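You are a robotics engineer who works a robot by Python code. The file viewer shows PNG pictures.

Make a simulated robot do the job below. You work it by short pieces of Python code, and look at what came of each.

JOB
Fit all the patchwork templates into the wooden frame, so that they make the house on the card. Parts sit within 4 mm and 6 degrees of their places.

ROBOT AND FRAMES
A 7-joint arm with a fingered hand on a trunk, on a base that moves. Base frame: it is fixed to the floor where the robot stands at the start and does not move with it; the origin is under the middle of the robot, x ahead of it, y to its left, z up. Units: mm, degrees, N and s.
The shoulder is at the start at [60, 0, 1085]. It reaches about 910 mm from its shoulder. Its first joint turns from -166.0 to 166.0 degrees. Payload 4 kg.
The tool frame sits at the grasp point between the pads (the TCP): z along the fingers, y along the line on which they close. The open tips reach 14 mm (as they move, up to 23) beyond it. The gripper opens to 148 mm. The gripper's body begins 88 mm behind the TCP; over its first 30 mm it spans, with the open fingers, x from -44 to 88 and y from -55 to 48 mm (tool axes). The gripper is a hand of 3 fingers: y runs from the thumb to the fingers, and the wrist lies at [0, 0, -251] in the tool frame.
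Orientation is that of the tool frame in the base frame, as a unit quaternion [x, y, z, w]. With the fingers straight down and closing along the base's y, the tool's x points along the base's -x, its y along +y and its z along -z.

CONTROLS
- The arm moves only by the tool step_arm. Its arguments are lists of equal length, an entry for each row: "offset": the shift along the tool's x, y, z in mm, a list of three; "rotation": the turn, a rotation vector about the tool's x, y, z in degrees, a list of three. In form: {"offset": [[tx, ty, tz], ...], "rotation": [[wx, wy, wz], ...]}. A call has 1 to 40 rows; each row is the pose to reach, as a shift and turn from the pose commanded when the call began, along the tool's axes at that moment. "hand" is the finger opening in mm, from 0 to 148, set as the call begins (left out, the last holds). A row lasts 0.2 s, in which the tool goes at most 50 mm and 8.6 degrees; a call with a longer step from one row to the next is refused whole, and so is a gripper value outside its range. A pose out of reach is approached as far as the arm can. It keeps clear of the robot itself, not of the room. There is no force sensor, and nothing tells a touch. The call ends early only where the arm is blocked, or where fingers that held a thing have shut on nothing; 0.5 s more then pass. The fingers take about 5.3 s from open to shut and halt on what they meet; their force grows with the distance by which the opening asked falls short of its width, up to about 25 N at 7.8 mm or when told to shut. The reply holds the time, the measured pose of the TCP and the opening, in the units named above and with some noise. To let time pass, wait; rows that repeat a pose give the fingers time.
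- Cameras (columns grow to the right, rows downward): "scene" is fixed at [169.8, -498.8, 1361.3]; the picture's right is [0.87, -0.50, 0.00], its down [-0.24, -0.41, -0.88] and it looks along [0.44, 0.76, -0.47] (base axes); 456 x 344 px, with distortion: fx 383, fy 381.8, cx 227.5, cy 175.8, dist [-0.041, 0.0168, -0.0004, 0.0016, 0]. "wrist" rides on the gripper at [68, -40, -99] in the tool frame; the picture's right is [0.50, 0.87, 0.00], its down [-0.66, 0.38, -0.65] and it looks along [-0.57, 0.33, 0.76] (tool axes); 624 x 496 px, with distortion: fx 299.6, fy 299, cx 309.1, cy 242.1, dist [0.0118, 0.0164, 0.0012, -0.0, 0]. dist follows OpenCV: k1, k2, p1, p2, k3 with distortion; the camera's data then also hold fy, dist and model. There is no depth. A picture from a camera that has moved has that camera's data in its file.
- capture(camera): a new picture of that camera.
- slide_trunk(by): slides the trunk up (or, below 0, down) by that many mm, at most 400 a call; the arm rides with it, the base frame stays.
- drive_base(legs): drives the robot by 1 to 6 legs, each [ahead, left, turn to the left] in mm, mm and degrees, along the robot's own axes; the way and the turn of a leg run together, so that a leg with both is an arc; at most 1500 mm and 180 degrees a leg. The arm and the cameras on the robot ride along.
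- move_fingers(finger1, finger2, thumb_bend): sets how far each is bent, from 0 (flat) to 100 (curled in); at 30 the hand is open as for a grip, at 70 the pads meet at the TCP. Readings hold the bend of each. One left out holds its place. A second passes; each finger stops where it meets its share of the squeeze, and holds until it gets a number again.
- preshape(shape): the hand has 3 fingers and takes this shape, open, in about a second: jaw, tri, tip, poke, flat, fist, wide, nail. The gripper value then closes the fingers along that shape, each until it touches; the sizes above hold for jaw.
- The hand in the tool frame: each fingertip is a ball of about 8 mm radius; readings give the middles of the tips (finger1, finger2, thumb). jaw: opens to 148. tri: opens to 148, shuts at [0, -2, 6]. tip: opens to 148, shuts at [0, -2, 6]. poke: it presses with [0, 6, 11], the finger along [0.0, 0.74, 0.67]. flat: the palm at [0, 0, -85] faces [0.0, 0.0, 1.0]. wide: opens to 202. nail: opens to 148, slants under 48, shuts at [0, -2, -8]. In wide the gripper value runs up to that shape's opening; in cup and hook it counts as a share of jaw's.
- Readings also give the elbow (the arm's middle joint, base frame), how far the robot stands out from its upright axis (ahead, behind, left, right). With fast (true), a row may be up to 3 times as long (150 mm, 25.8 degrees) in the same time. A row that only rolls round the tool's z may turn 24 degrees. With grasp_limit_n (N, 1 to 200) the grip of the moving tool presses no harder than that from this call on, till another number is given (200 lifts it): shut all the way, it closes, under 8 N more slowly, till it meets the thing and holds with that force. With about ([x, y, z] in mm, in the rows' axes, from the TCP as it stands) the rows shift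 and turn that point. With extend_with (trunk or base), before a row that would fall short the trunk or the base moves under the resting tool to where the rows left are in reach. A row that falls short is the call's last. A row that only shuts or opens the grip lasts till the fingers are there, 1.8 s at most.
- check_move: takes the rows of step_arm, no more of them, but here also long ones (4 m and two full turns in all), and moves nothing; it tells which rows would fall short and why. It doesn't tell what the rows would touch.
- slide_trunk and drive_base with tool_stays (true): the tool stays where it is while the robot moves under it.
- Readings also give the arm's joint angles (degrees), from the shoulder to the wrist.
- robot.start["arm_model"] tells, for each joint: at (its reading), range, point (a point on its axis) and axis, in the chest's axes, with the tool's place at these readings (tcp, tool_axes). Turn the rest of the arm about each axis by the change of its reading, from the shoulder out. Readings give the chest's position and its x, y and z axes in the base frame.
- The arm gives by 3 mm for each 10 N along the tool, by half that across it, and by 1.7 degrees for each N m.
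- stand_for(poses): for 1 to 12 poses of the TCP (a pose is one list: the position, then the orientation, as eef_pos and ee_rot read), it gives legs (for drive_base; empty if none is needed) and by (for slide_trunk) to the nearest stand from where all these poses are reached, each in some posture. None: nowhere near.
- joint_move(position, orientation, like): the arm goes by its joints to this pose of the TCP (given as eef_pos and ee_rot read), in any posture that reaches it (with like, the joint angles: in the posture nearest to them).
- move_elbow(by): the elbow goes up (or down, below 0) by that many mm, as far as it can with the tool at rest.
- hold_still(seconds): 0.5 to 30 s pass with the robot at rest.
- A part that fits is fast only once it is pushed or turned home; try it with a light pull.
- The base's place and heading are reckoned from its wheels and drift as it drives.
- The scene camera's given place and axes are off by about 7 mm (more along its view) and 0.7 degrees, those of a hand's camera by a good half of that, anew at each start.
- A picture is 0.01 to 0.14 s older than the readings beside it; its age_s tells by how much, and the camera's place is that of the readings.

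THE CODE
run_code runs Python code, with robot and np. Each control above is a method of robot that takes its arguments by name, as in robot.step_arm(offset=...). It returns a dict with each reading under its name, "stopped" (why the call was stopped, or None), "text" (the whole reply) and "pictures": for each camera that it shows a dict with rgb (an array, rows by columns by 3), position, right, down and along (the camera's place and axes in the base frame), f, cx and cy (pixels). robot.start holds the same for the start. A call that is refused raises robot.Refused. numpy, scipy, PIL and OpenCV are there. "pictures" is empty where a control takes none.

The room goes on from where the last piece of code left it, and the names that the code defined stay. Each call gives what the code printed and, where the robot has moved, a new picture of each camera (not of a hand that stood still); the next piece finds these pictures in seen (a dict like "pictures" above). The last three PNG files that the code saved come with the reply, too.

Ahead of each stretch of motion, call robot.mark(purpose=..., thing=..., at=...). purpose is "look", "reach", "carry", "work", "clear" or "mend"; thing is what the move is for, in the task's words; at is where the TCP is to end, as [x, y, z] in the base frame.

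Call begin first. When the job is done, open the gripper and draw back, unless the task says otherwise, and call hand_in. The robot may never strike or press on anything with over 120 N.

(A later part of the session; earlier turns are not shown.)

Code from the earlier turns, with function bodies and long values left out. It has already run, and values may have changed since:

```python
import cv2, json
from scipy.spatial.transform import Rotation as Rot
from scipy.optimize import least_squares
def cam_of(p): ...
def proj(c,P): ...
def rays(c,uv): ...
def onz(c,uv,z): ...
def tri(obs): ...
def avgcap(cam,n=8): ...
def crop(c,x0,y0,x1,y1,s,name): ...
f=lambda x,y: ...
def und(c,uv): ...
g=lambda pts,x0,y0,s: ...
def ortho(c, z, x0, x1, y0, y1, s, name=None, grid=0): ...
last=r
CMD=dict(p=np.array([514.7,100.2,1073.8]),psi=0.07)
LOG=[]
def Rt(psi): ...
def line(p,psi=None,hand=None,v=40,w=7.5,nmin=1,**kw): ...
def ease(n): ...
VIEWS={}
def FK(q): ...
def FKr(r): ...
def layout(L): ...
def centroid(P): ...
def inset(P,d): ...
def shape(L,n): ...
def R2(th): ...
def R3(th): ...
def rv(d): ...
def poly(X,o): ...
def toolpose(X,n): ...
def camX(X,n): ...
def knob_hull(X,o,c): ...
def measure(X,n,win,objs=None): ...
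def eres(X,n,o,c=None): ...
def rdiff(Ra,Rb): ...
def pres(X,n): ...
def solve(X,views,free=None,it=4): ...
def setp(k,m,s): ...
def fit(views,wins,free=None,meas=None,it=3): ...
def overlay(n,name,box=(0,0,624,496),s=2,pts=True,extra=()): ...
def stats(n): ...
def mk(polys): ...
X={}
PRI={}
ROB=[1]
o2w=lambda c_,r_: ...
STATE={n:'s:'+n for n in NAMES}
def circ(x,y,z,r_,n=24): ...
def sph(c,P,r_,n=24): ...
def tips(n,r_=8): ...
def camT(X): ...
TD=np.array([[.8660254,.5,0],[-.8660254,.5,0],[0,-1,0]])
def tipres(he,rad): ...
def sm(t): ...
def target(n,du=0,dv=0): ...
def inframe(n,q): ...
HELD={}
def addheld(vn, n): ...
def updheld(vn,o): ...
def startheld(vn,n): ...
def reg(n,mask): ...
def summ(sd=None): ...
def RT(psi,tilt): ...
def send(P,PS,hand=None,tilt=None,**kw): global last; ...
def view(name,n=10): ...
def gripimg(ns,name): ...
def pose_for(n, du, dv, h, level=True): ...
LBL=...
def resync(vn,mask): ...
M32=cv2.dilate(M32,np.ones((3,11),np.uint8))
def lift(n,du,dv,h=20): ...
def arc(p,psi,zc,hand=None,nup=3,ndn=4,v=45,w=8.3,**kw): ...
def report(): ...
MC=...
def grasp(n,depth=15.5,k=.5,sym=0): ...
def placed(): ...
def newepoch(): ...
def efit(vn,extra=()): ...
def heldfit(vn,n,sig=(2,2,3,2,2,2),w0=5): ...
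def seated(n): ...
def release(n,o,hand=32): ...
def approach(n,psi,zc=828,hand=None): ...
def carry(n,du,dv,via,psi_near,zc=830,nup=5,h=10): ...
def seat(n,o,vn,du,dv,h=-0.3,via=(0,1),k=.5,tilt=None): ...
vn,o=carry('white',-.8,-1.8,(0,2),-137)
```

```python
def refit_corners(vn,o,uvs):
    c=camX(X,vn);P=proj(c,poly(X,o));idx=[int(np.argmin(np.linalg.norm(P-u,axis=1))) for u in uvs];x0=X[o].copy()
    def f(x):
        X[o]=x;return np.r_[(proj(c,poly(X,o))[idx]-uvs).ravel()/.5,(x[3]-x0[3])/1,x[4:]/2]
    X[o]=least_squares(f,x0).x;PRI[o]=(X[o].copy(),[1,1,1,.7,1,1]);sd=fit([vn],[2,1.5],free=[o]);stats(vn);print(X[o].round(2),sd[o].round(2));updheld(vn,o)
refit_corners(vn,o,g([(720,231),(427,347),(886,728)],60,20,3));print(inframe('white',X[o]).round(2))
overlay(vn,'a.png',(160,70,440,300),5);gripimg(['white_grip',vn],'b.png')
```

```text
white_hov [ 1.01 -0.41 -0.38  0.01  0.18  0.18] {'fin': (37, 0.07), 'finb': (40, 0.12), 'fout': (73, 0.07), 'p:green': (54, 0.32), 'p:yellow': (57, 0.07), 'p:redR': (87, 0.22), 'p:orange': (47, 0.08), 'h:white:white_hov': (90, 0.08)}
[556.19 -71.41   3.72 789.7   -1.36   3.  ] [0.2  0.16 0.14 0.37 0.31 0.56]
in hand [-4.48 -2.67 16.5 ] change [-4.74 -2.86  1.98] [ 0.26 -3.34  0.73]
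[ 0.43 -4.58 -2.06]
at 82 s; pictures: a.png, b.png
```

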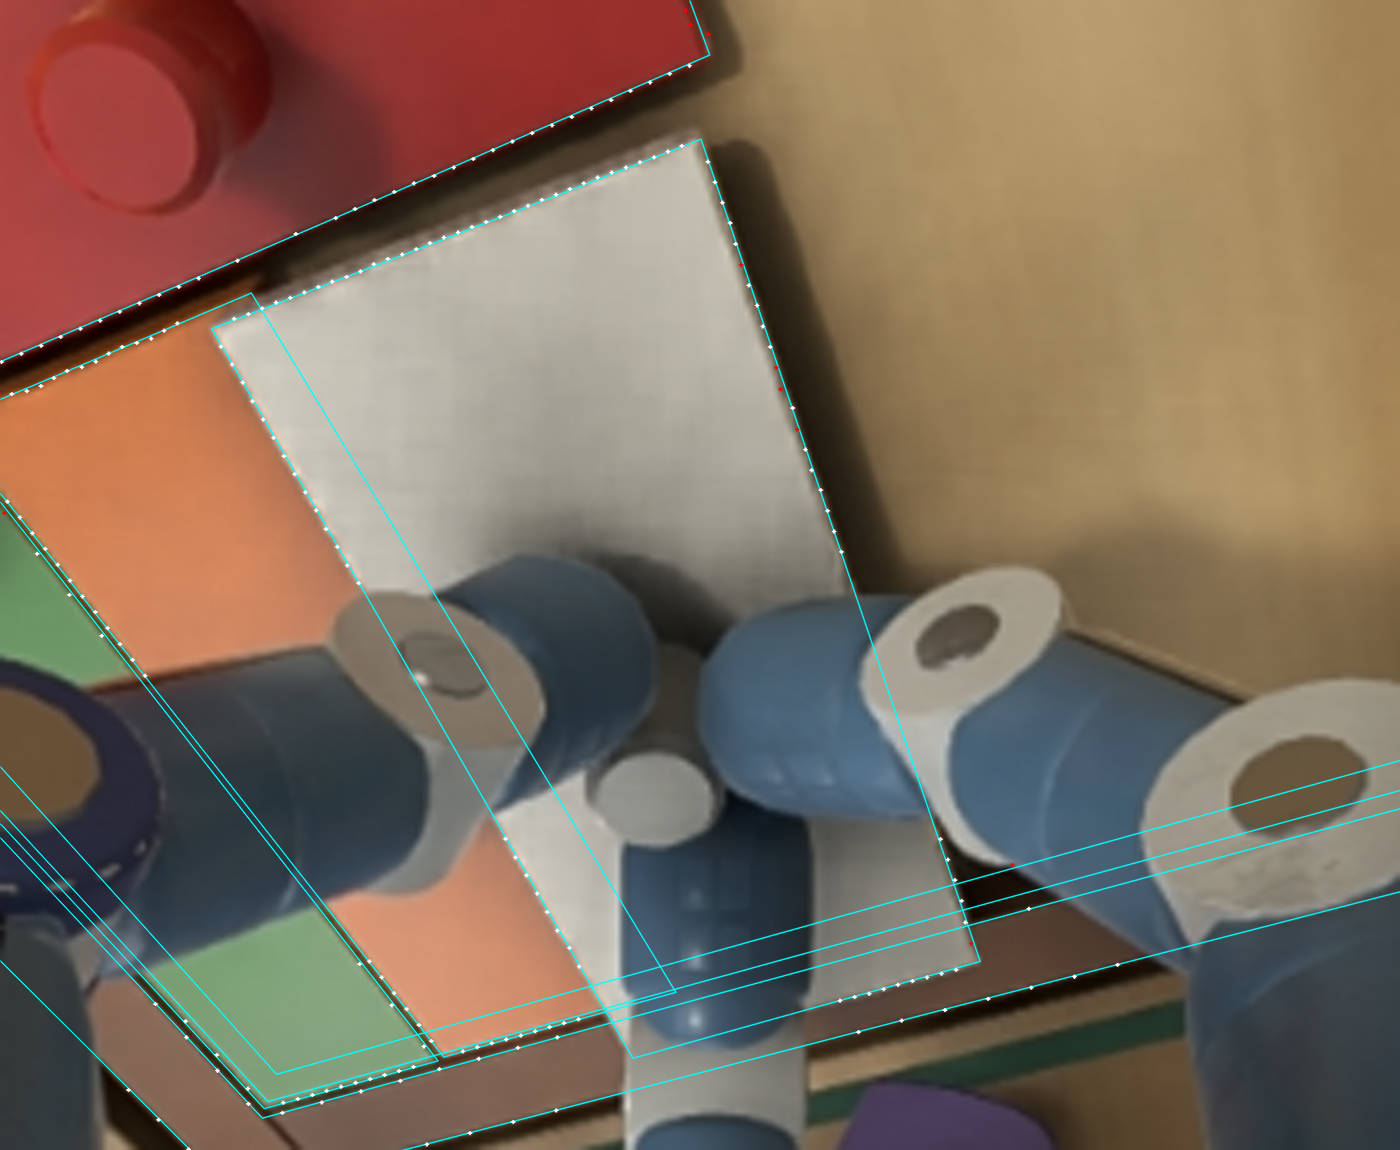

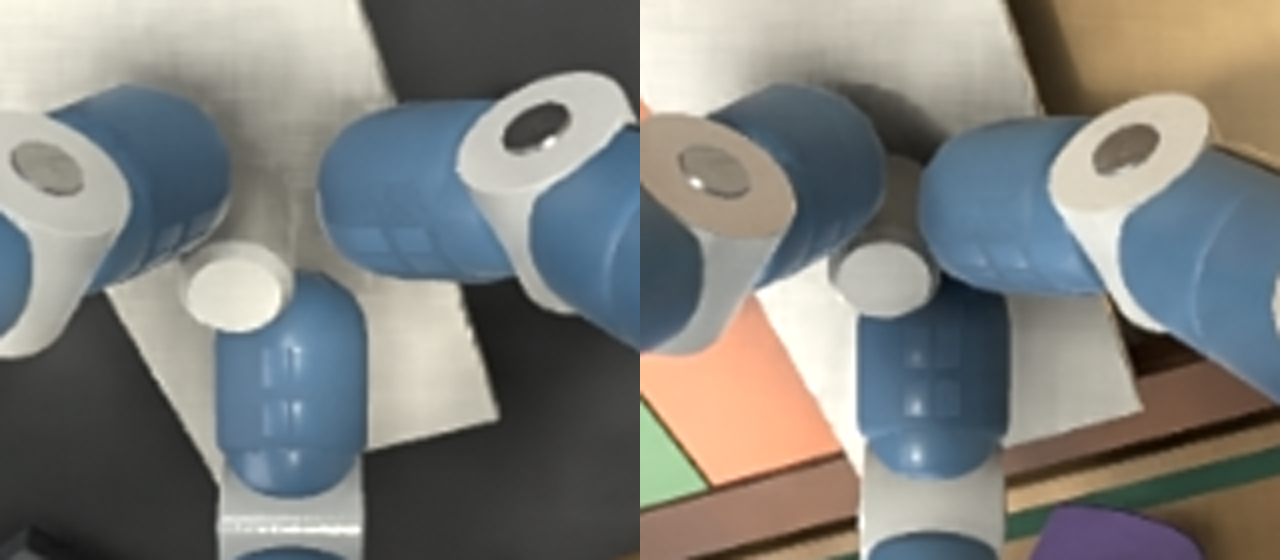

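```python
def send(P,PS,hand=None,tilt=None,tf=None,**kw):
    global last
    t0_=CMD['tilt'];t1=t0_ if tilt is None else np.array(tilt,float)
    Ri=RT(CMD['psi'],t0_).inv();n=len(P)
    if tf is None: tf=sm((np.arange(n)+1)/n)
    off=[Ri.apply(np.array(p)-CMD['p']).tolist() for p in P]
    rot=[(Ri*RT(s,t0_+(t1-t0_)*tf[i])).as_rotvec(degrees=True).round(6).tolist() for i,s in enumerate(PS)]
    a=dict(offset=off,rotation=rot,**kw)
    if hand is not None: a['hand']=hand
    r=robot.step_arm(**a)
    if r['stopped']: print('STOPPED',r['text'])
    CMD['p']=np.array(P[-1],float);CMD['psi']=float(PS[-1]);CMD['tilt']=t1
    last=r
    e=(Rot.from_quat(r['ee_rot'])*RT(CMD['psi'],t1).inv()).as_rotvec(degrees=True)
    LOG.append(dict(p=CMD['p'].copy(),psi=CMD['psi'],r={k:v for k,v in r.items() if k!='pictures'}))
    ft=np.array(r['fingertips'])
    print('t',r['time_s'],'cmd',CMD['p'].round(1),round(CMD['psi'],1),'err',(np.array(r['eef_pos'])-CMD['p']).round(1),e.round(2),'w',r['width'],'tip r',(ft*TD).sum(1).round(1),'z',ft[:,2],'j7',r['joint angles'][6])
    if r['stopped']: raise RuntimeError('stopped')
    return r
def seat(n,o,vn,du,dv,h=-0.5,via=(0,1),k=.5,tilt=None,pre=False):
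    q=X[o];e=X['v:'+vn];T=target(n,du,dv)
    dth=(T[2]-q[2]+180)%360-180
    psi=CMD['psi']+dth+(1-k)*e[5]
    tl=CMD['tilt'] if tilt is None else np.array(tilt)
    p=np.r_[T[:2],X['Z'][0]+X['Z'][3]+h]-RT(psi,tl).apply(HELD['t'])-e[:3]*[k,k,0]
    pv=p+np.r_[R2(T[2])@np.array(via,float),0];p0=CMD['p'].copy()
    a=[.6,1,1,1,1,1,1];b=[0,0,0,0,.4,.85,1];z=[.08,.28,.55,.8,.9,.96,1]
    if pre: a=[.35,.8]+a[1:];b=[0]+b;z=[-.05,0,.2]+z[2:]
    P=[np.r_[p0[:2]+(pv-p0)[:2]*a_+(p-pv)[:2]*b_,p0[2]+(p-p0)[2]*z_] for a_,b_,z_ in zip(a,b,z)]
    return send(P,[CMD['psi']+(psi-CMD['psi'])*a_ for a_ in a],tilt=tl,tf=a)
seat('white',o,vn,-.8,-1.8,via=(-.3,2.6),tilt=[1.2,-2.6],pre=True)
vn,o=seated('white');overlay(vn,'a.png',(140,40,500,340),4)
```

```text
t 83.8 cmd [562.6 -68.7 798.7] -133.6 err [-0.6 -0.4 -1. ] [ 0.04  0.01 -0.07] w 14.2 tip r [ 8.5 12.2 13.9] z [2.6 4.2 4.6] j7 -10.5
white_seat [ 0.86 -0.56  0.25 -0.03 -0.15  0.1 ] {'fin': (36, 0.07), 'finb': (40, 0.09), 'fout': (72, 0.07), 'p:green': (50, 0.17), 'p:yellow': (60, 0.11), 'p:redR': (109, 0.33), 'p:orange': (52, 0.08), 'h:white:white_seat': (90, 0.11)}
h:white:white_seat [559.14 -70.4    5.54 782.44  -0.27   0.03] [0.17 0.15 0.21 0.34 0.36 0.58]
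in hand [-4.61 -2.65 16.22] change [-0.13  0.02 -0.28] [0.01 0.02 0.24]
SEAT [-0.28 -1.53 -0.24] h 0.01 tilt [-0.27  0.03]
  green [ 0.63 -0.96  0.03]
  redL [-1.09 -0.61  0.02]
  yellow [-1.24 -1.05  0.13]
  redR [-1.39 -0.9  -0.27]
  orange [ 0.25 -0.97  0.1 ]
at 84 s; pictures: scene, wrist, a.png
```

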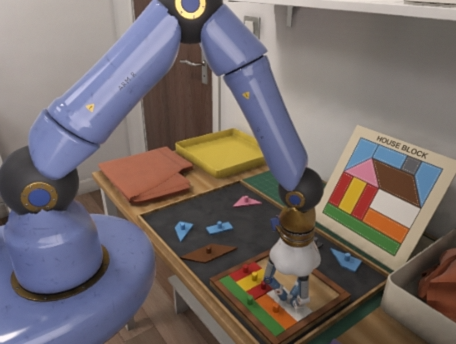

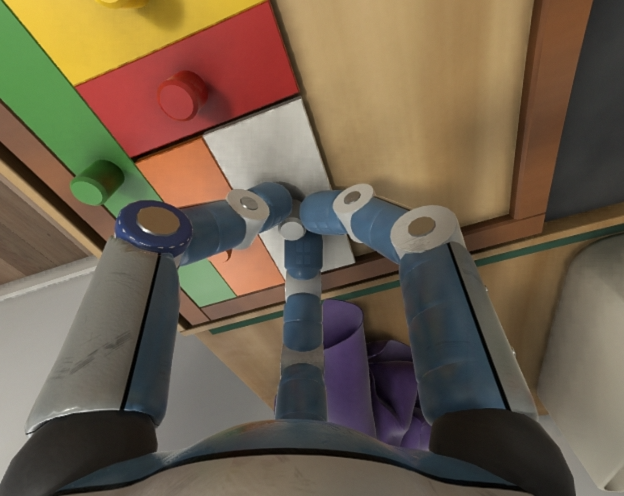

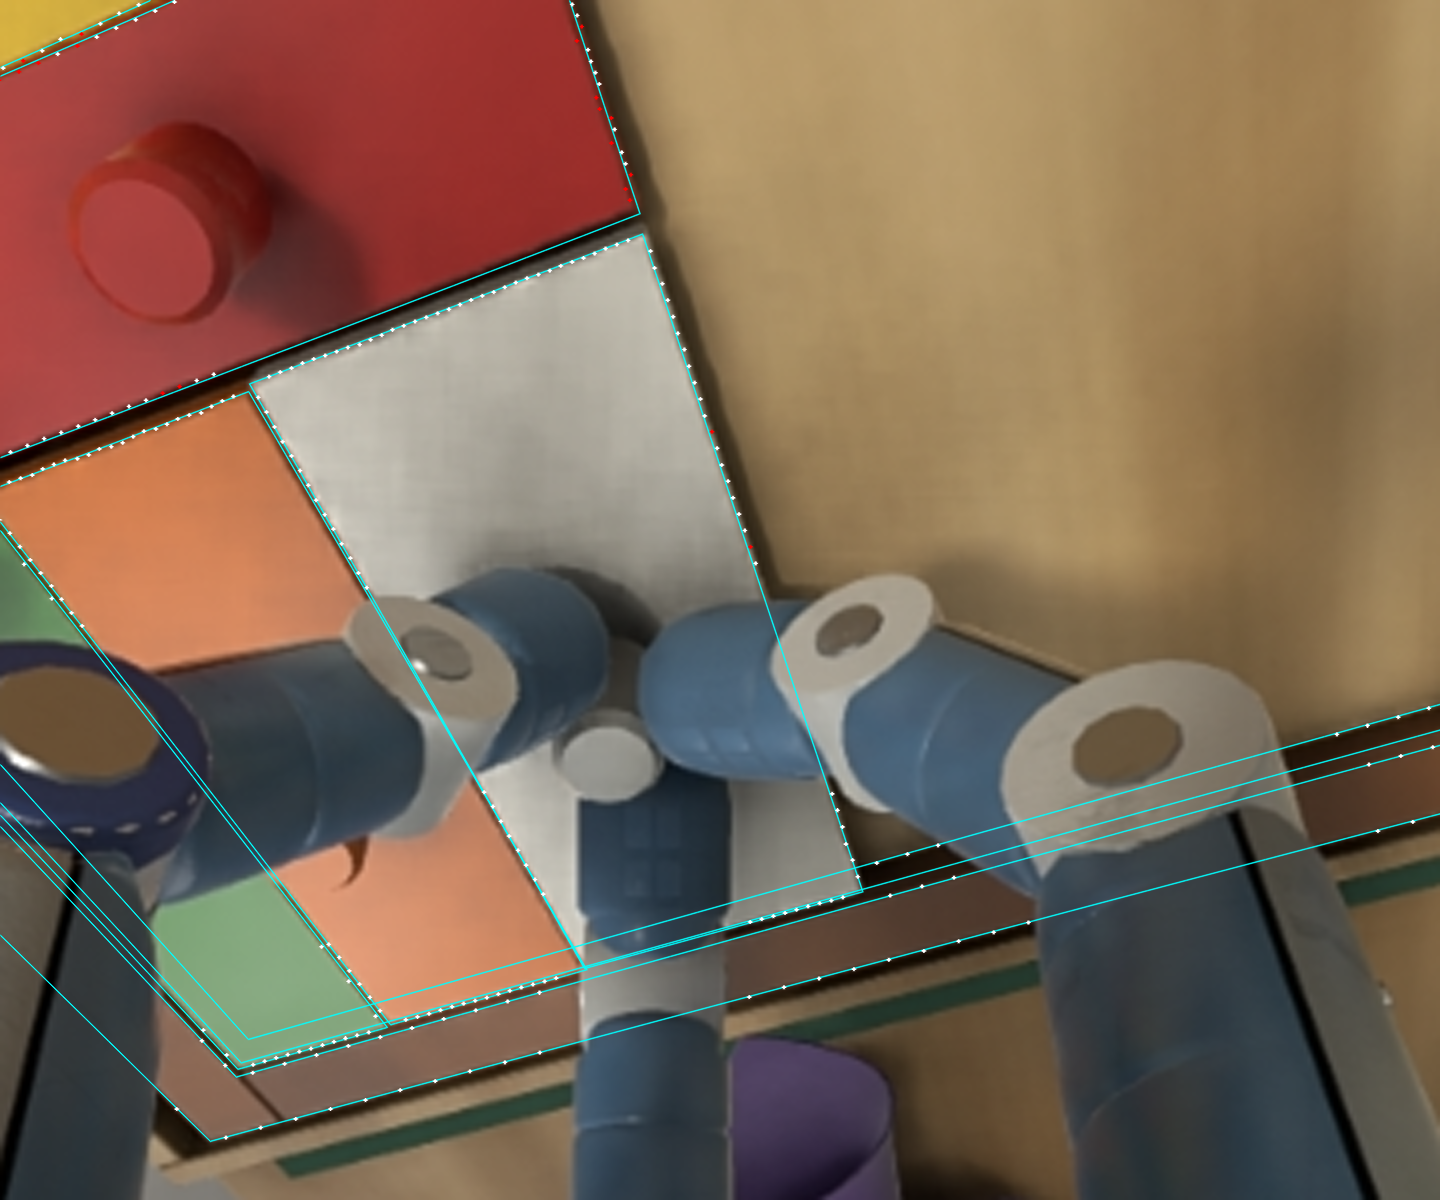

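```python
release('white',o)
vn=approach('pink',-35)
assert np.abs(X['v:'+vn][:3]).max()<2.5
def down(n,depth=16.2,k=.5):
    q=X['s:'+n];e=X['v:'+n+'_pre']
    line(np.r_[q[:2],X['Z'][0]+depth]-e[:3]*[k,k,.3],CMD['psi'],nmin=4,v=12)
    vn=n+'_down';V=view(vn);reg(vn,M32);fit([vn],[6,3,1.5],free=['v:'+vn]);stats(vn)
    p,R=toolpose(X,vn);t=R.T@(np.r_[q[:2],X['Z'][0]]-p);print('knob in tool',t.round(2));return t
t=down('pink');overlay('pink_down','a.png',(140,60,480,320),4)
```

```text
t 85.3 cmd [562.6 -68.7 798.7] -133.6 err [-0.1 -0.9 -0.2] [ 0.04  0.01 -0.07] w 35.1 tip r [21.9 21.8 25.4] z [5.2 5.1 5.5] j7 -10.5
white_rel [ 0.4  -0.93  0.63 -0.01 -0.09  0.11] {'fin': (38, 0.07), 'finb': (38, 0.1), 'fout': (66, 0.06), 'p:green': (52, 0.13), 'p:yellow': (59, 0.1), 'p:redR': (130, 0.21), 'p:orange': (67, 0.36), 'p:white': (86, 0.13)}
  green [ 0.64 -0.93  0.09]
  redL [-1.09 -0.61  0.02]
  yellow [-1.19 -1.06  0.19]
  redR [-1.54 -0.88 -0.02]
  orange [ 0.33 -1.16  0.24]
  white [-0.36 -1.58 -0.21]
STOPPED time_s: 86.1
eef_pos: [562.0, -69.2, 817.1]
ee_rot: [0.92, 0.392, 0.026, 0.0]
width: 30.9
shape: jaw
bend: [61.0, 61.0, 62.0]
fingertips: [[19.7, 12.2, 6.2], [-20.9, 12.7, 5.7], [-0.1, -23.0, 5.8]]
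joint angles: [5.5, 37.8, -22.2, 117.2, 33.3, 29.2, -9.1]
elbow: [409.4, 54.8, 1331.0]
joints allow a turn about the tool's z of: [210.0, -250.0]
trunk travel left (down, up): [-520.0, 70.0]
robot x, y, heading: [117.6, 93.0, 0.1]
stands out: [506.0, 344.0, 341.0, 327.0]
chest position: [119.5, 90.1, 1085.6]
chest axes: [[1.0, -0.0012, -0.0001], [0.0012, 1.0, 0.0], [0.0001, 0.0, 1.0]]
stopped in row 2: the held thing left the tool; the commanded pose is now the measured one
t 86.1 cmd [701.4 312.4 808.4] -35.0 err [-139.4 -381.6    8.7] [  3.23  -1.02 -98.82] w 30.9 tip r [23.2 24.4 23. ] z [6.2 5.7 5.8] j7 -9.1
Traceback (most recent call last):
  File "code41", line 3, in <module>
    vn=approach('pink',-35)
  File "code35", line 32, in approach
    arc([q[0],q[1],X['Z'][0]+38],psi,zc,nup=3,ndn=3,hand=hand,tilt=[0,0])
    ~~~^^^^^^^^^^^^^^^^^^^^^^^^^^^^^^^^^^^^^^^^^^^^^^^^^^^^^^^^^^^^^^^^^^
  File "code30", line 11, in arc
    return send(np.c_[p0[:2]+s[:,None]*(p-p0)[:2],z],s0+s*(psi-s0),hand,**kw)
  File "code40", line 19, in send
    if r['stopped']: raise RuntimeError('stopped')
                     ^^^^^^^^^^^^^^^^^^^^^^^^^^^^^
RuntimeError: stopped
at 86 s; pictures: scene, wrist
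```

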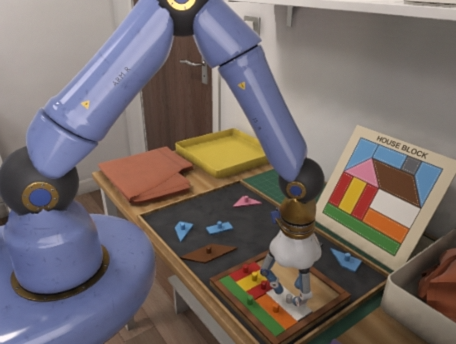

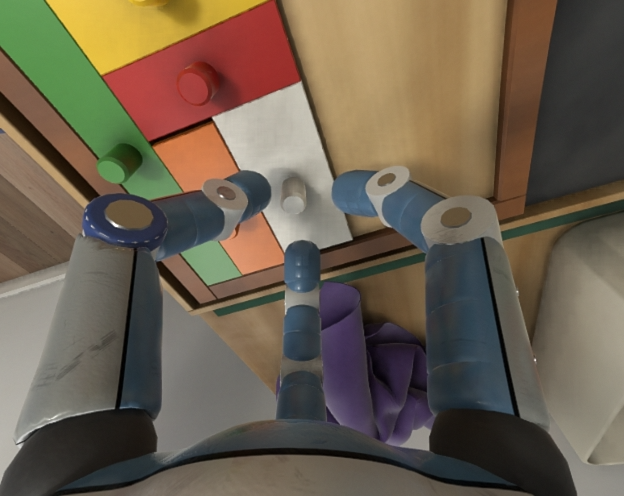

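```python
resync('r1',M32);efit('r1') if False else None
print(CMD)
vn=approach('pink',-35)
assert np.abs(X['v:'+vn][:3]).max()<3
def down(n,depth=16.2,k=.5):
    q=X['s:'+n];e=X['v:'+n+'_pre']
    line(np.r_[q[:2],X['Z'][0]+depth]-e[:3]*[k,k,.3],CMD['psi'],nmin=4,v=12)
    vn=n+'_down';V=view(vn);reg(vn,M32);fit([vn],[6,3,1.5],free=['v:'+vn]);stats(vn)
    p,R=toolpose(X,vn);t=R.T@(np.r_[q[:2],X['Z'][0]]-p);print('knob in tool',t.round(2));return t
t=down('pink');overlay('pink_down','a.png',(140,60,480,320),4)
```

```text
r1 [ 0.33 -0.09 -0.82  1.17 -2.8   0.26] {'fin': (37, 0.09), 'finb': (36, 0.12), 'fout': (71, 0.05), 'p:green': (54, 0.19), 'p:yellow': (58, 0.08), 'p:redR': (101, 0.47), 'p:orange': (66, 0.3), 'p:white': (47, 0.79)}
{'p': array([562.33050619, -69.29172528, 816.28366009]), 'psi': np.float64(-133.54775380273148), 'tilt': array([ 1.17183695, -2.80457759])}
t 90.0 cmd [701.4 312.4 808.4] -35.0 err [-0.2  0.7 -1. ] [-0.04  0.25 -0.17] w 31.0 tip r [24.4 24.4 23. ] z [5.7 5.7 5.8] j7 -34.4
pink_pre [-0.11 -0.08  0.18 -0.05  0.24 -0.12] {'s:pink': (74, 0.12)}
t 91.1 cmd [701.4 312.4 786.6] -35.0 err [-0.7  0.6  0.7] [-0.18  0.18 -0.17] w 30.9 tip r [24.4 24.4 23. ] z [5.7 5.7 5.8] j7 -34.2
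pink_down [-0.75  0.49  0.89 -0.11  0.16 -0.15] {'s:pink': (66, 0.05)}
knob in tool [-0.89  0.03 17.04]
at 91 s; pictures: scene, wrist, a.png
```

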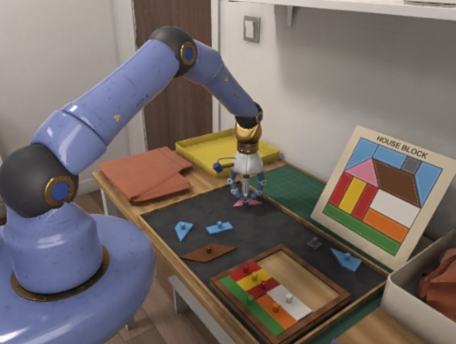

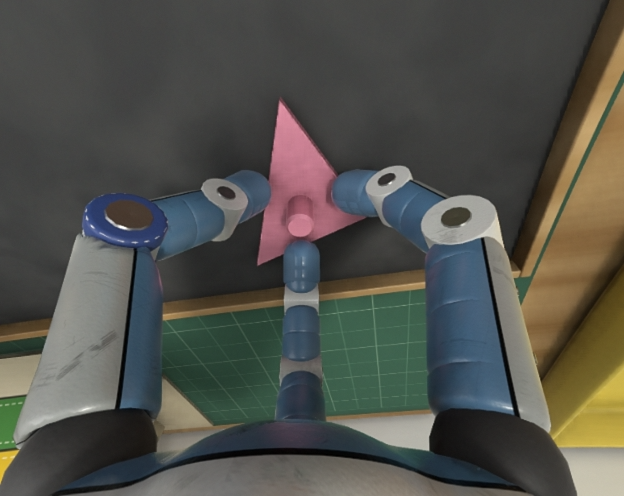

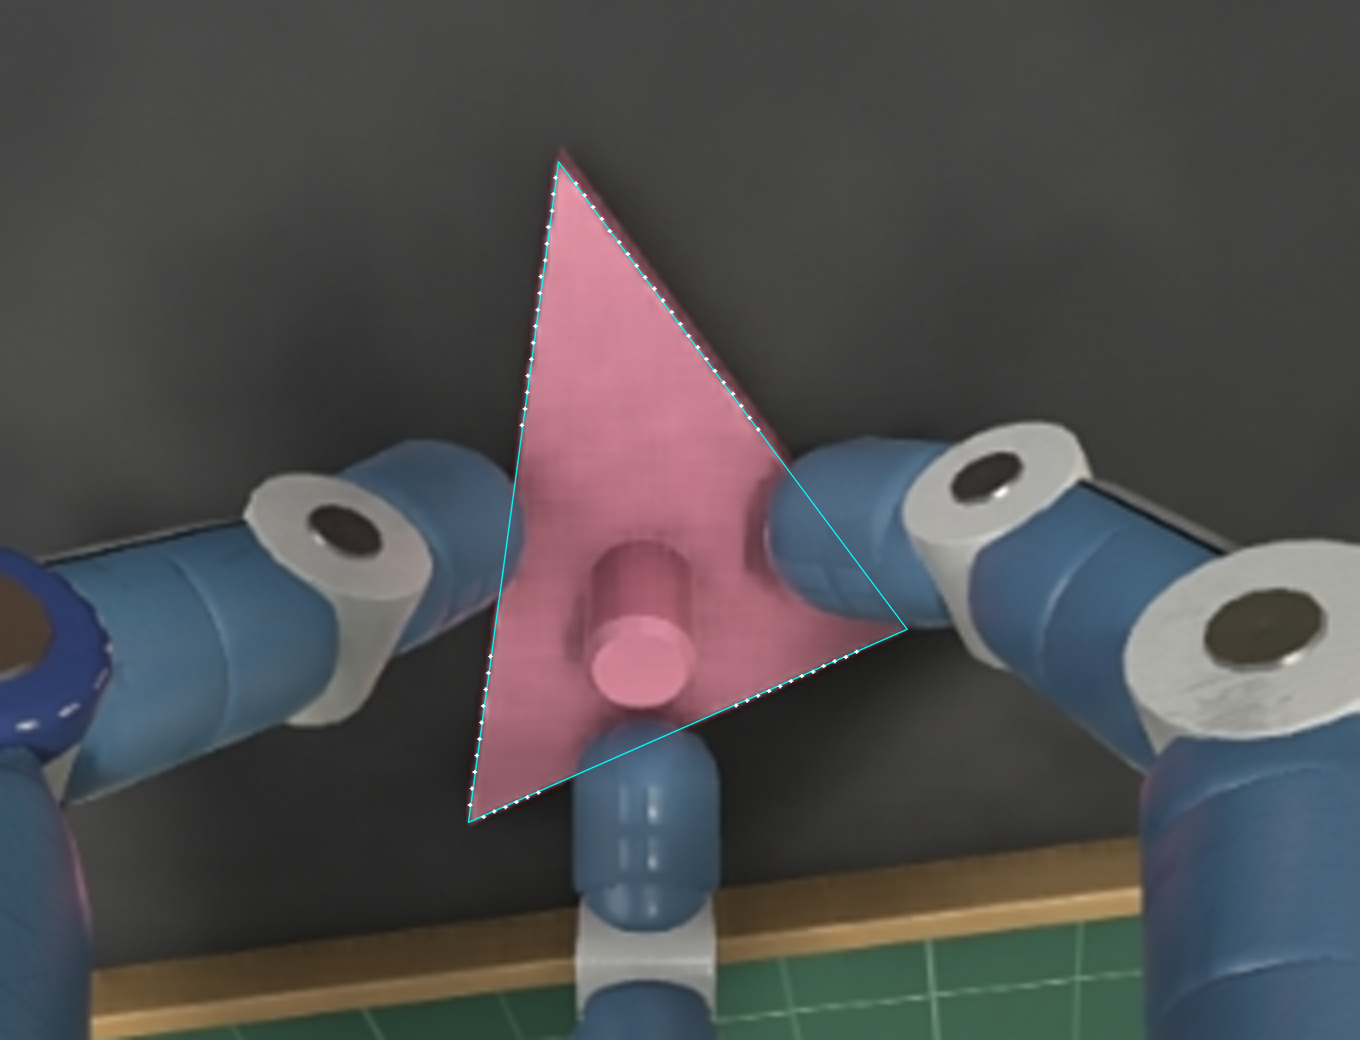

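```python
def close(n,sym=0):
    q=X['s:'+n]
    r=send([CMD['p']],[CMD['psi']],hand=9,grasp_limit_n=8);print(r['bend'])
    vn=n+'_grip';V=view(vn);STATE.pop(n)
    reg(vn,cv2.dilate(MC,np.ones((1,9),np.uint8)));d=X['v:'+n+'_down'];setp('v:'+vn,d-[0,0,.5,0,0,0],[.3,.3,.5,.05,.05,.05])
    fit([vn],[4,2],free=['v:'+vn]);startheld(vn,n)
    o='h:%s:%s'%(n,vn);setp(o,[*q,X['Z'][0],0,0],[3,3,4,.5,.5,.5]);V['objs'].append(o)
    fit([vn],[8,5],free=[o]);sd=fit([vn],[3,2,1.5],free=['v:'+vn,o]);stats(vn);print(X[o].round(2),sd[o].round(2),q.round(2));updheld(vn,o)
    HELD['R']=HELD['R']@rv([0,0,sym]);overlay(vn,'g.png',(160,80,460,300),3)
    assert np.linalg.norm(HELD['t'][:2])<2.5 and 14<HELD['t'][2]<17.2 and np.median(np.abs(eres(X,vn,o)))<.25
    return vn
close('pink')
vn,o=lift('pink',-1,-1.3,h=16);gripimg(['pink_grip',vn],'b.png')
```

```text
t 93.0 cmd [701.4 312.4 786.6] -35.0 err [-1.  -0.5  0.8] [-0.04  0.25 -0.17] w 13.7 tip r [ 9.7 13.2 13.4] z [3.7 5.2 4.8] j7 -34.3
[70.0, 68.0, 66.0]
pink_grip [-0.66  0.12  0.63 -0.1   0.16 -0.14] {'h:pink:pink_grip': (30, 0.63)}
[705.37 311.81  79.9  770.35   0.03   0.21] [0.37 0.28 0.19 0.44 0.47 0.41] [701.39 312.38  73.21]
in hand [-4.2   2.09 16.85] change [-3.61  1.84  0.12] [ 0.09  0.18 -6.68]
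Traceback (most recent call last):
  File "code43", line 13, in <module>
    close('pink')
    ~~~~~^^^^^^^^
  File "code43", line 11, in close
    assert np.linalg.norm(HELD['t'][:2])<2.5 and 14<HELD['t'][2]<17.2 and np.median(np.abs(eres(X,vn,o)))<.25
           ^^^^^^^^^^^^^^^^^^^^^^^^^^^^^^^^^^^^^^^^^^^^^^^^^^^^^^^^^^^^^^^^^^^^^^^^^^^^^^^^^^^^^^^^^^^^^^^^^^
AssertionError
at 93 s; pictures: scene, wrist, g.png
```

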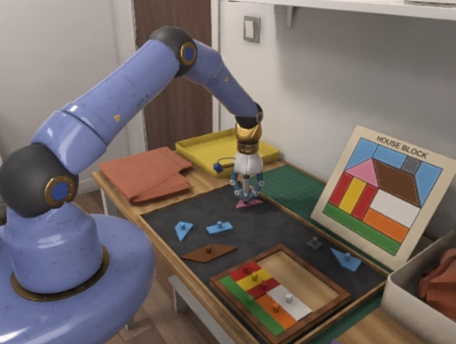

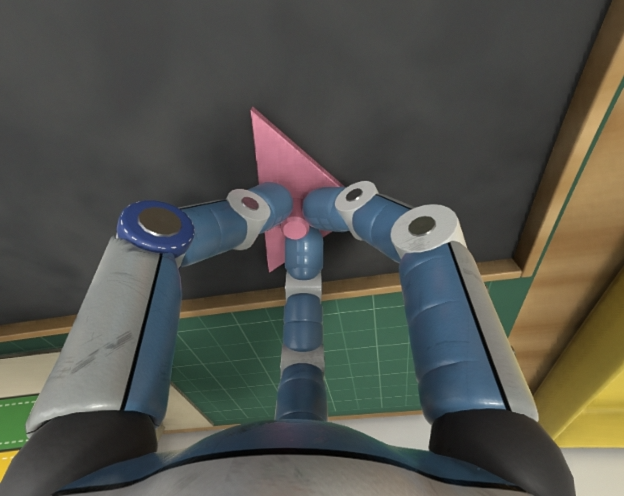

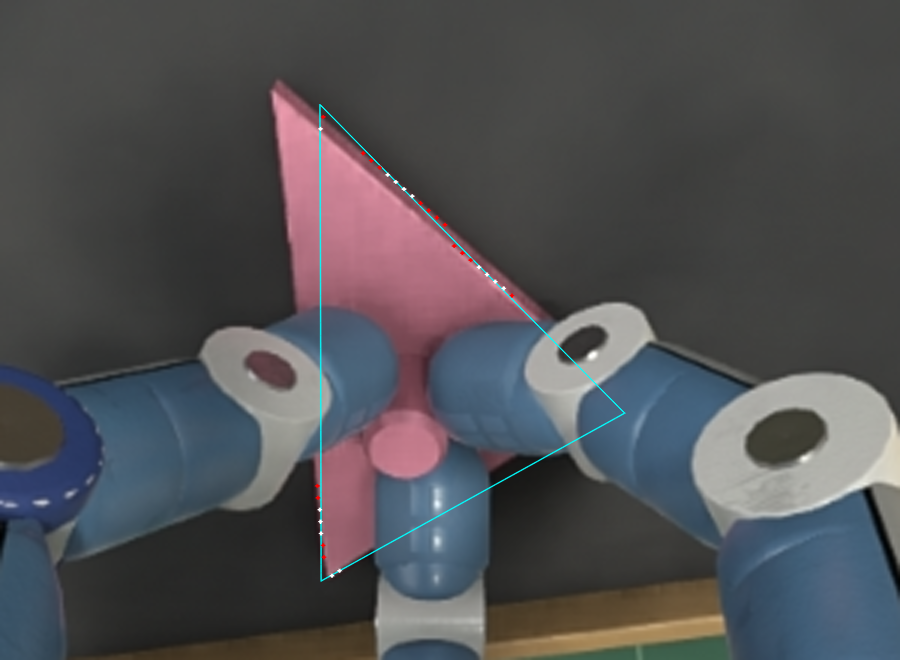

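```python
vn='pink_grip';o='h:pink:pink_grip'
setp('v:'+vn,X['v:pink_down']-[0,0,.5,0,0,0],[.3,.3,.5,.05,.05,.05])
c=camX(X,vn);uvs=g([(272,90),(329,578)],160,80,3)
def f(x):
    X[o]=np.r_[x,X['Z'][0],0,0];return (proj(c,poly(X,o))[[0,1]]-uvs).ravel()
s=least_squares(f,X[o][:3]);f(s.x);print(s.x,s.fun)
PRI[o]=(X[o].copy(),[1,1,2,.7,1,1]);fit([vn],[3,2,1.5],free=[o]);stats(vn);print(X[o]);updheld(vn,o)
vn,o=lift('pink',-1,-1.3,h=16);gripimg(['pink_grip',vn],'b.png');overlay(vn,'a.png',(160,80,460,300),3)
```

```text
[702.223009   310.49107581  84.77841208] [-0.00066711  0.08161203  0.00025875 -0.18719359]
pink_grip [-0.75  0.49  0.39 -0.11  0.16 -0.15] {'h:pink:pink_grip': (53, 0.07)}
[702.34650706 310.34043255  84.44308883 770.45159777  -0.14857976   0.1055926 ]
in hand [-2.84 -1.09 16.52] change [ 1.35 -3.18 -0.33] [ 0.08 -0.18 -4.54]
t 94.0 cmd [701.4 312.4 802.6] -35.0 err [-0.6  0.3  1.7] [-0.18  0.18 -0.17] w 14.5 tip r [ 9.2 11.7 14.6] z [2.6 4.8 4.6] j7 -34.3
pink_lift [-0.47 -0.46  1.5  -0.13  0.13 -0.15] {'h:pink:pink_lift': (57, 0.07)}
h:pink:pink_lift [702.73 309.16  80.96 787.79   0.9   -0.73] [0.34 0.17 0.14 0.82 0.78 0.69]
in hand [-3.05 -1.23 16.29] change [-0.21 -0.14 -0.23] [-1.34 -0.01  3.48]
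at 94 s; pictures: scene, wrist, b.png, a.png
```

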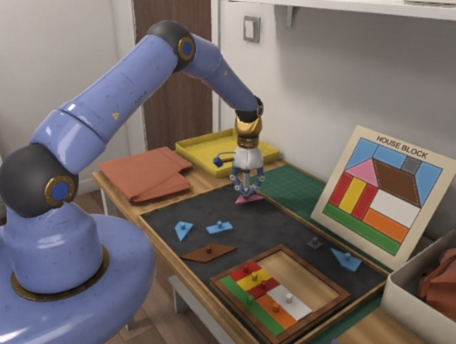

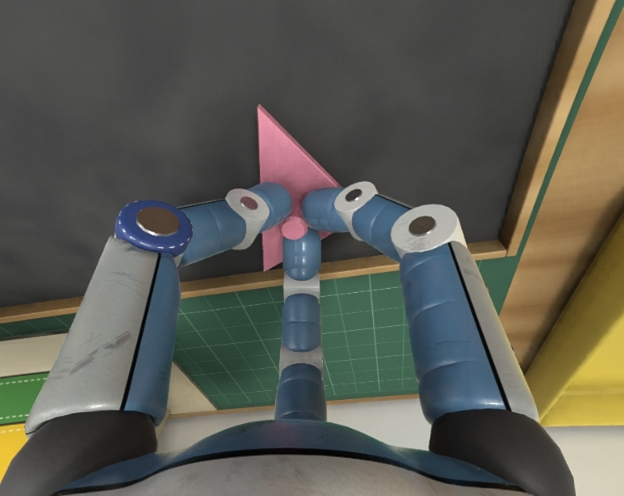

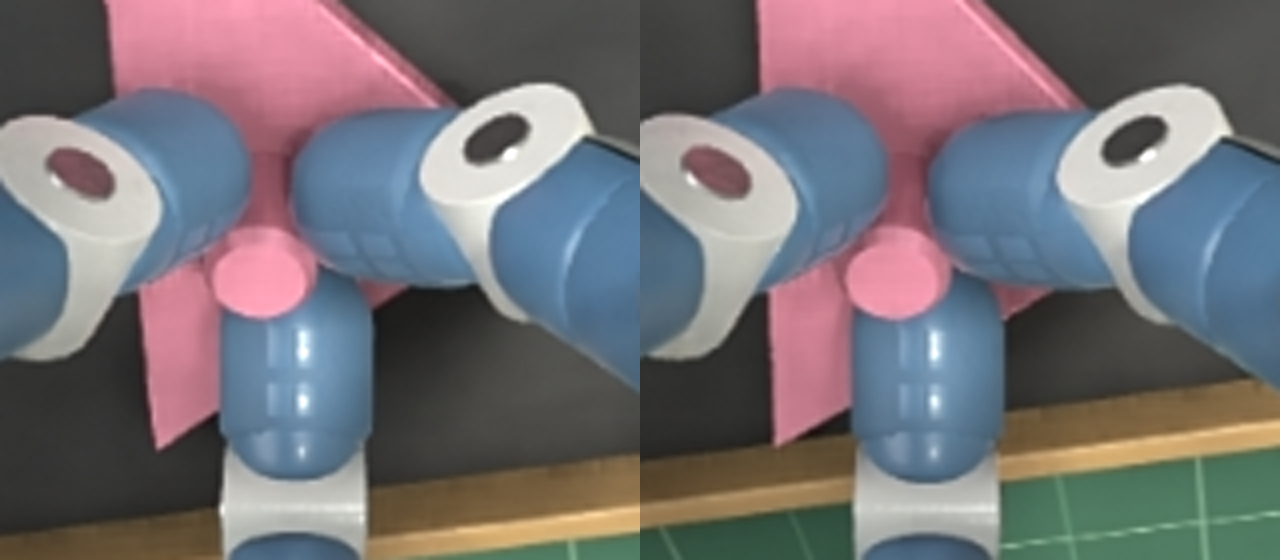

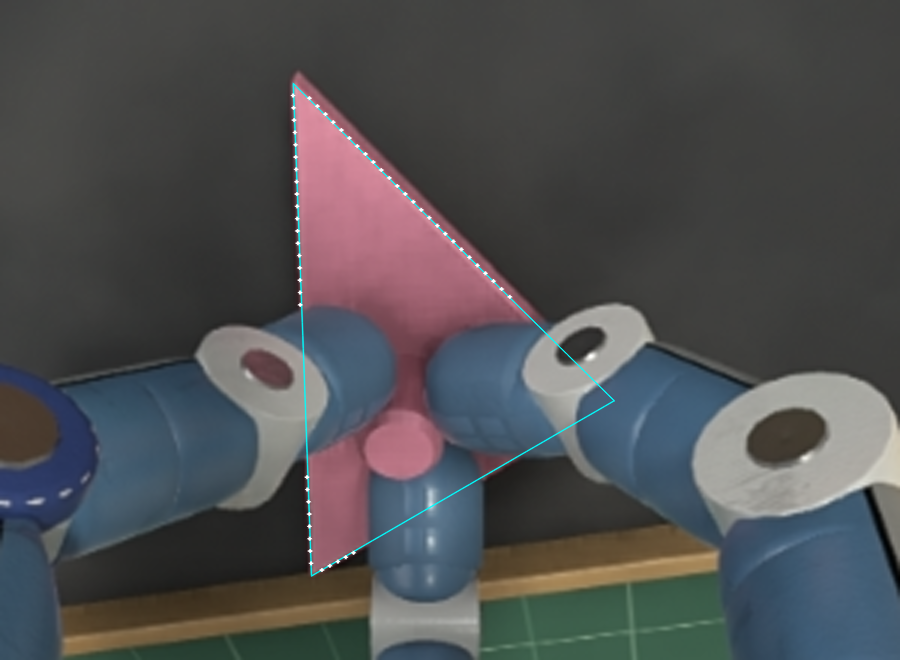

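```python
def coarse(vn,o,dr=12,dt=5):
    v=VIEWS[vn];c=camX(X,vn);x0=X[o].copy();im=cv2.GaussianBlur(v['im'].astype(np.float32),(0,0),.8)
    P=shape(X['L'],o.split(':')[1])[0];Q=[];Nn=[]
    for i in range(len(P)):
        A,B=P[i],P[(i+1)%len(P)];Ln=np.linalg.norm(B-A);e=(B-A)/Ln
        for t in np.arange(2,Ln-2,2): Q.append(A+e*t);Nn.append([e[1],-e[0]])
    Q=np.array(Q);Nn=np.array(Nn);best=(-1e9,None)
    def smp(P2,x):
        uv=proj(c,np.c_[P2,np.zeros(len(P2))]@(rv([x[4],x[5],0])@R3(x[2])).T+[x[0],x[1],x[3]]);i=np.clip(np.round(uv).astype(int),0,[623,495]);return im[i[:,1],i[:,0]],v['mask'][i[:,1],i[:,0]]==0
    col,ok=smp(Q*.7,x0);ref=np.median(col[ok]/col[ok].sum(1)[:,None],0) if ok.any() else None
    for a in np.arange(-dr,dr+.1,1.5):
        for dx in np.arange(-dt,dt+.1,1):
            for dy in np.arange(-dt,dt+.1,1):
                x=x0+[dx,dy,a,0,0,0];ci,o1=smp(Q-Nn*1.0,x);co,o2=smp(Q+Nn*1.0,x);ok=o1&o2
                if ok.sum()<6: continue
                s=np.minimum(np.linalg.norm(ci-co,axis=1)/50,1)
                if ref is not None: s=s*np.exp(-(np.linalg.norm(ci/ci.sum(1)[:,None]-ref,axis=1)/.1)**2)
                s=s[ok].sum()/(ok.sum()+3)-.0015*(dx*dx+dy*dy)-.0003*a*a
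                if s>best[0]: best=(s,x)
    print('coarse',round(float(best[0]),2),(best[1]-x0)[:3]);X[o]=best[1].copy();return best[1]-x0
def heldfit(vn,n,sig=(2,2,3,2,2,2),w0=5):
    reg(vn,MC);o=addheld(vn,n)
    for w_ in (6,4,2):
        ROB[0]=w_/4;measure(X,vn,w_);VIEWS[vn]['obs'].pop(o,None);solve(X,[vn],['v:'+vn]);addheld(vn,n)
    VIEWS[vn]['skip']=[(o,i) for i in range(4)];efit(vn);addheld(vn,n);VIEWS[vn]['skip']=[]
    x0=X[o].copy();d=coarse(vn,o);sig=list(sig)
    if np.abs(d[:2]).max()>1.5 or abs(d[2])>2: PRI[o]=(X[o].copy(),[1.5,1.5,3,1,1.5,1.5] if np.abs(d[:2]).max()>1.5 else sig)
    else: X[o]=x0;PRI[o]=(x0.copy(),sig)
    sd=fit([vn],[3,2,1.5],free=[o]);stats(vn)
    print(o,X[o].round(2),sd[o].round(2));updheld(vn,o)
    return o
vn,o=carry('pink',-1,-1.3,(2,2),-105,nup=3)
overlay(vn,'a.png',(60,20,560,320),3)
```

```text
t 97.9 cmd [592.1  24.3 808.7] -110.3 err [ 1.4  0.1 -1.6] [0.06 0.32 0.13] w 15.1 tip r [ 9.2 14.3 13.4] z [2.6 5.2 5.1] j7 -9.8
coarse 0.89 [ 0.   0.  -1.5]
pink_hov [ 0.44  0.11  0.15 -0.02  0.24  0.13] {'fin': (43, 0.1), 'finb': (37, 0.14), 'fout': (41, 0.05), 's:blueL': (72, 0.08), 's:grey': (37, 0.18), 'p:green': (55, 0.29), 'p:redL': (72, 0.12), 'p:yellow': (49, 0.1), 'p:orange': (32, 0.11), 'p:white': (55, 0.33), 'h:pink:pink_hov': (55, 0.18)}
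h:pink:pink_hov [590.26  21.58   4.57 792.4    0.34  -1.15] [0.07 0.2  0.13 0.42 0.42 0.64]
in hand [-3.41 -1.12 16.48] change [-0.36  0.11  0.19] [0.16 0.96 1.32]
hover [ 1.3   1.03 -1.21] h 9.97
  green [ 0.68 -0.87  0.02]
  redL [-0.49 -0.69  0.23]
  yellow [-0.9  -0.99  0.08]
  redR [-1.48 -0.82 -0.02]
  orange [ 0.4  -1.6  -0.19]
  white [-0.3  -1.38 -0.09]
at 98 s; pictures: scene, wrist, a.png
```

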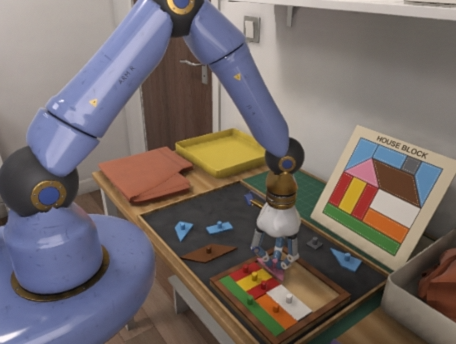

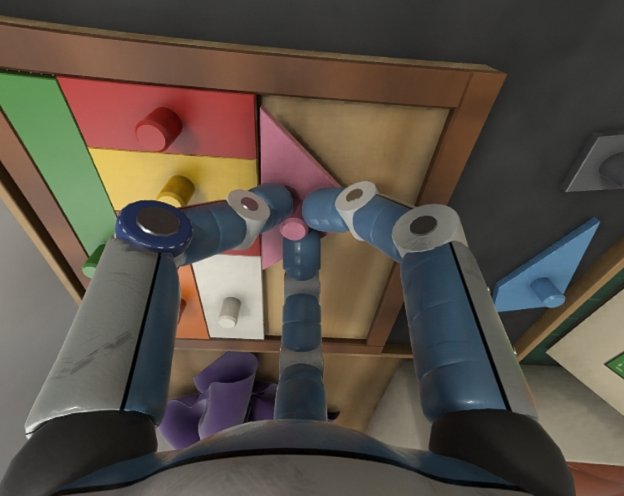

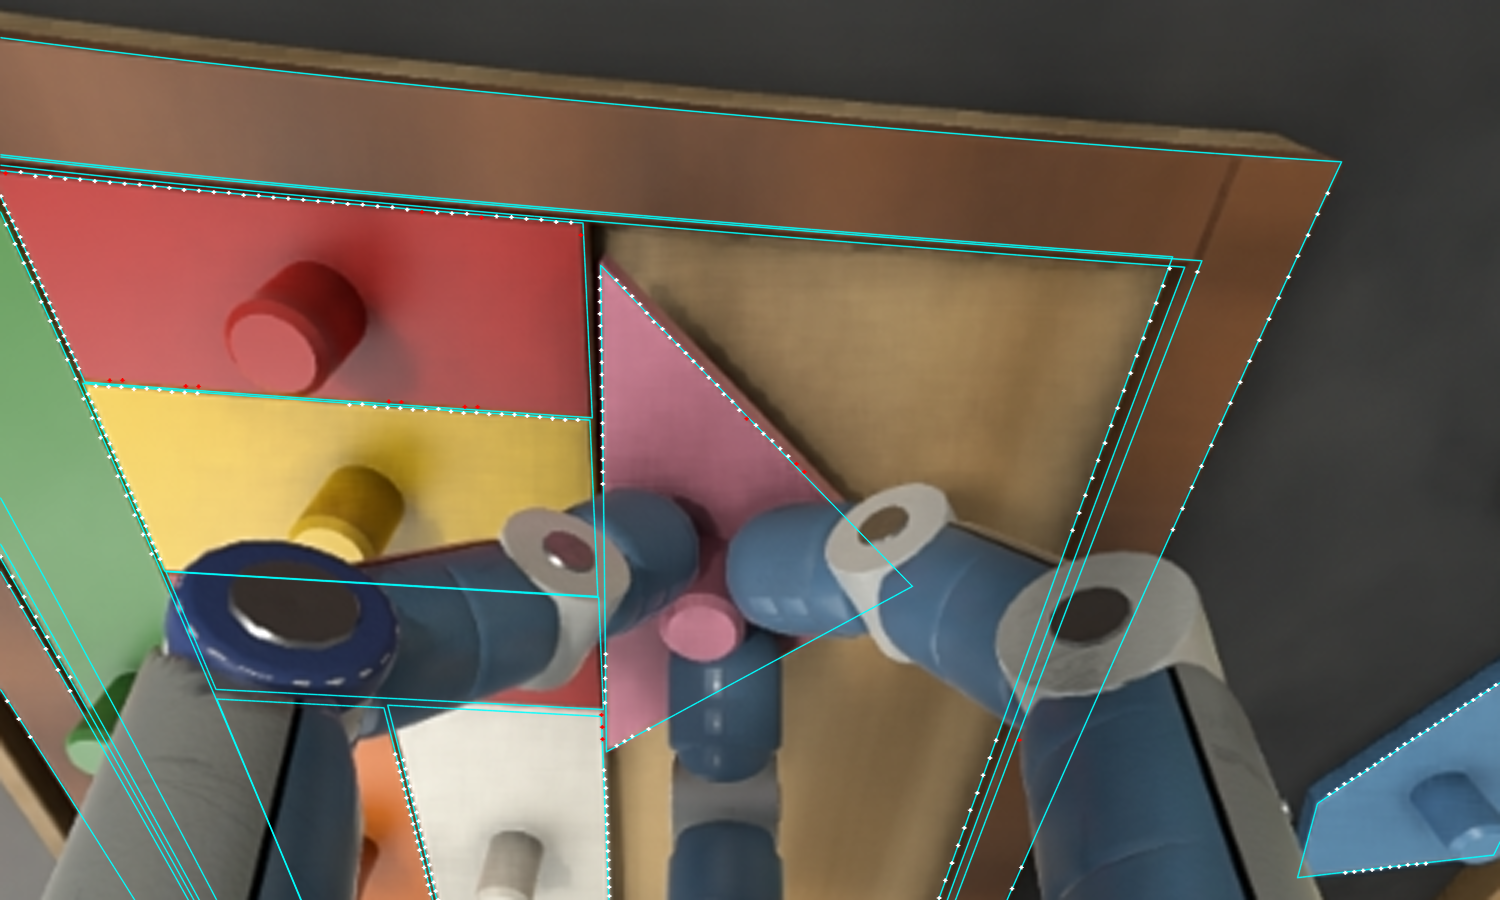

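```python
seat('pink',o,vn,-1.3,-2.3,via=(2,2.2),tilt=[-.2,.5])
vn,o=seated('pink');overlay(vn,'a.png',(140,60,480,320),4)
```

```text
t 99.7 cmd [588.8  26.7 798.4] -109.1 err [-0.5 -0.5  0.2] [ 0.13 -0.41 -0.16] w 15.3 tip r [ 8.7 14.3 13.2] z [2.6 5.2 4.3] j7 -10.9
coarse 0.89 [1. 0. 0.]
pink_seat [ 0.29  0.08  0.33  0.13 -0.32 -0.14] {'fin': (36, 0.1), 'finb': (34, 0.14), 'fout': (91, 0.1), 's:blueL': (72, 0.09), 's:grey': (33, 0.15), 'p:green': (52, 0.22), 'p:redL': (70, 0.09), 'p:yellow': (46, 0.09), 'p:orange': (28, 0.05), 'p:white': (61, 0.09), 'h:pink:pink_seat': (57, 0.21)}
h:pink:pink_seat [587.38  23.6    6.09 782.44   0.14  -0.88] [0.13 0.21 0.22 0.43 0.43 0.65]
in hand [-3.51 -0.52 16.28] change [-0.11  0.61 -0.2 ] [ 0.24 -0.29 -0.52]
SEAT [-1.   -1.63  0.31] h 0.01 tilt [ 0.14 -0.88]
  green [ 0.47 -0.75  0.15]
  redL [-0.72 -0.98  0.1 ]
  yellow [-0.92 -1.04  0.12]
  redR [-1.48 -0.82 -0.02]
  orange [ 0.27 -1.69 -0.27]
  white [-0.9  -1.23 -0.11]
at 100 s; pictures: scene, wrist, a.png
```

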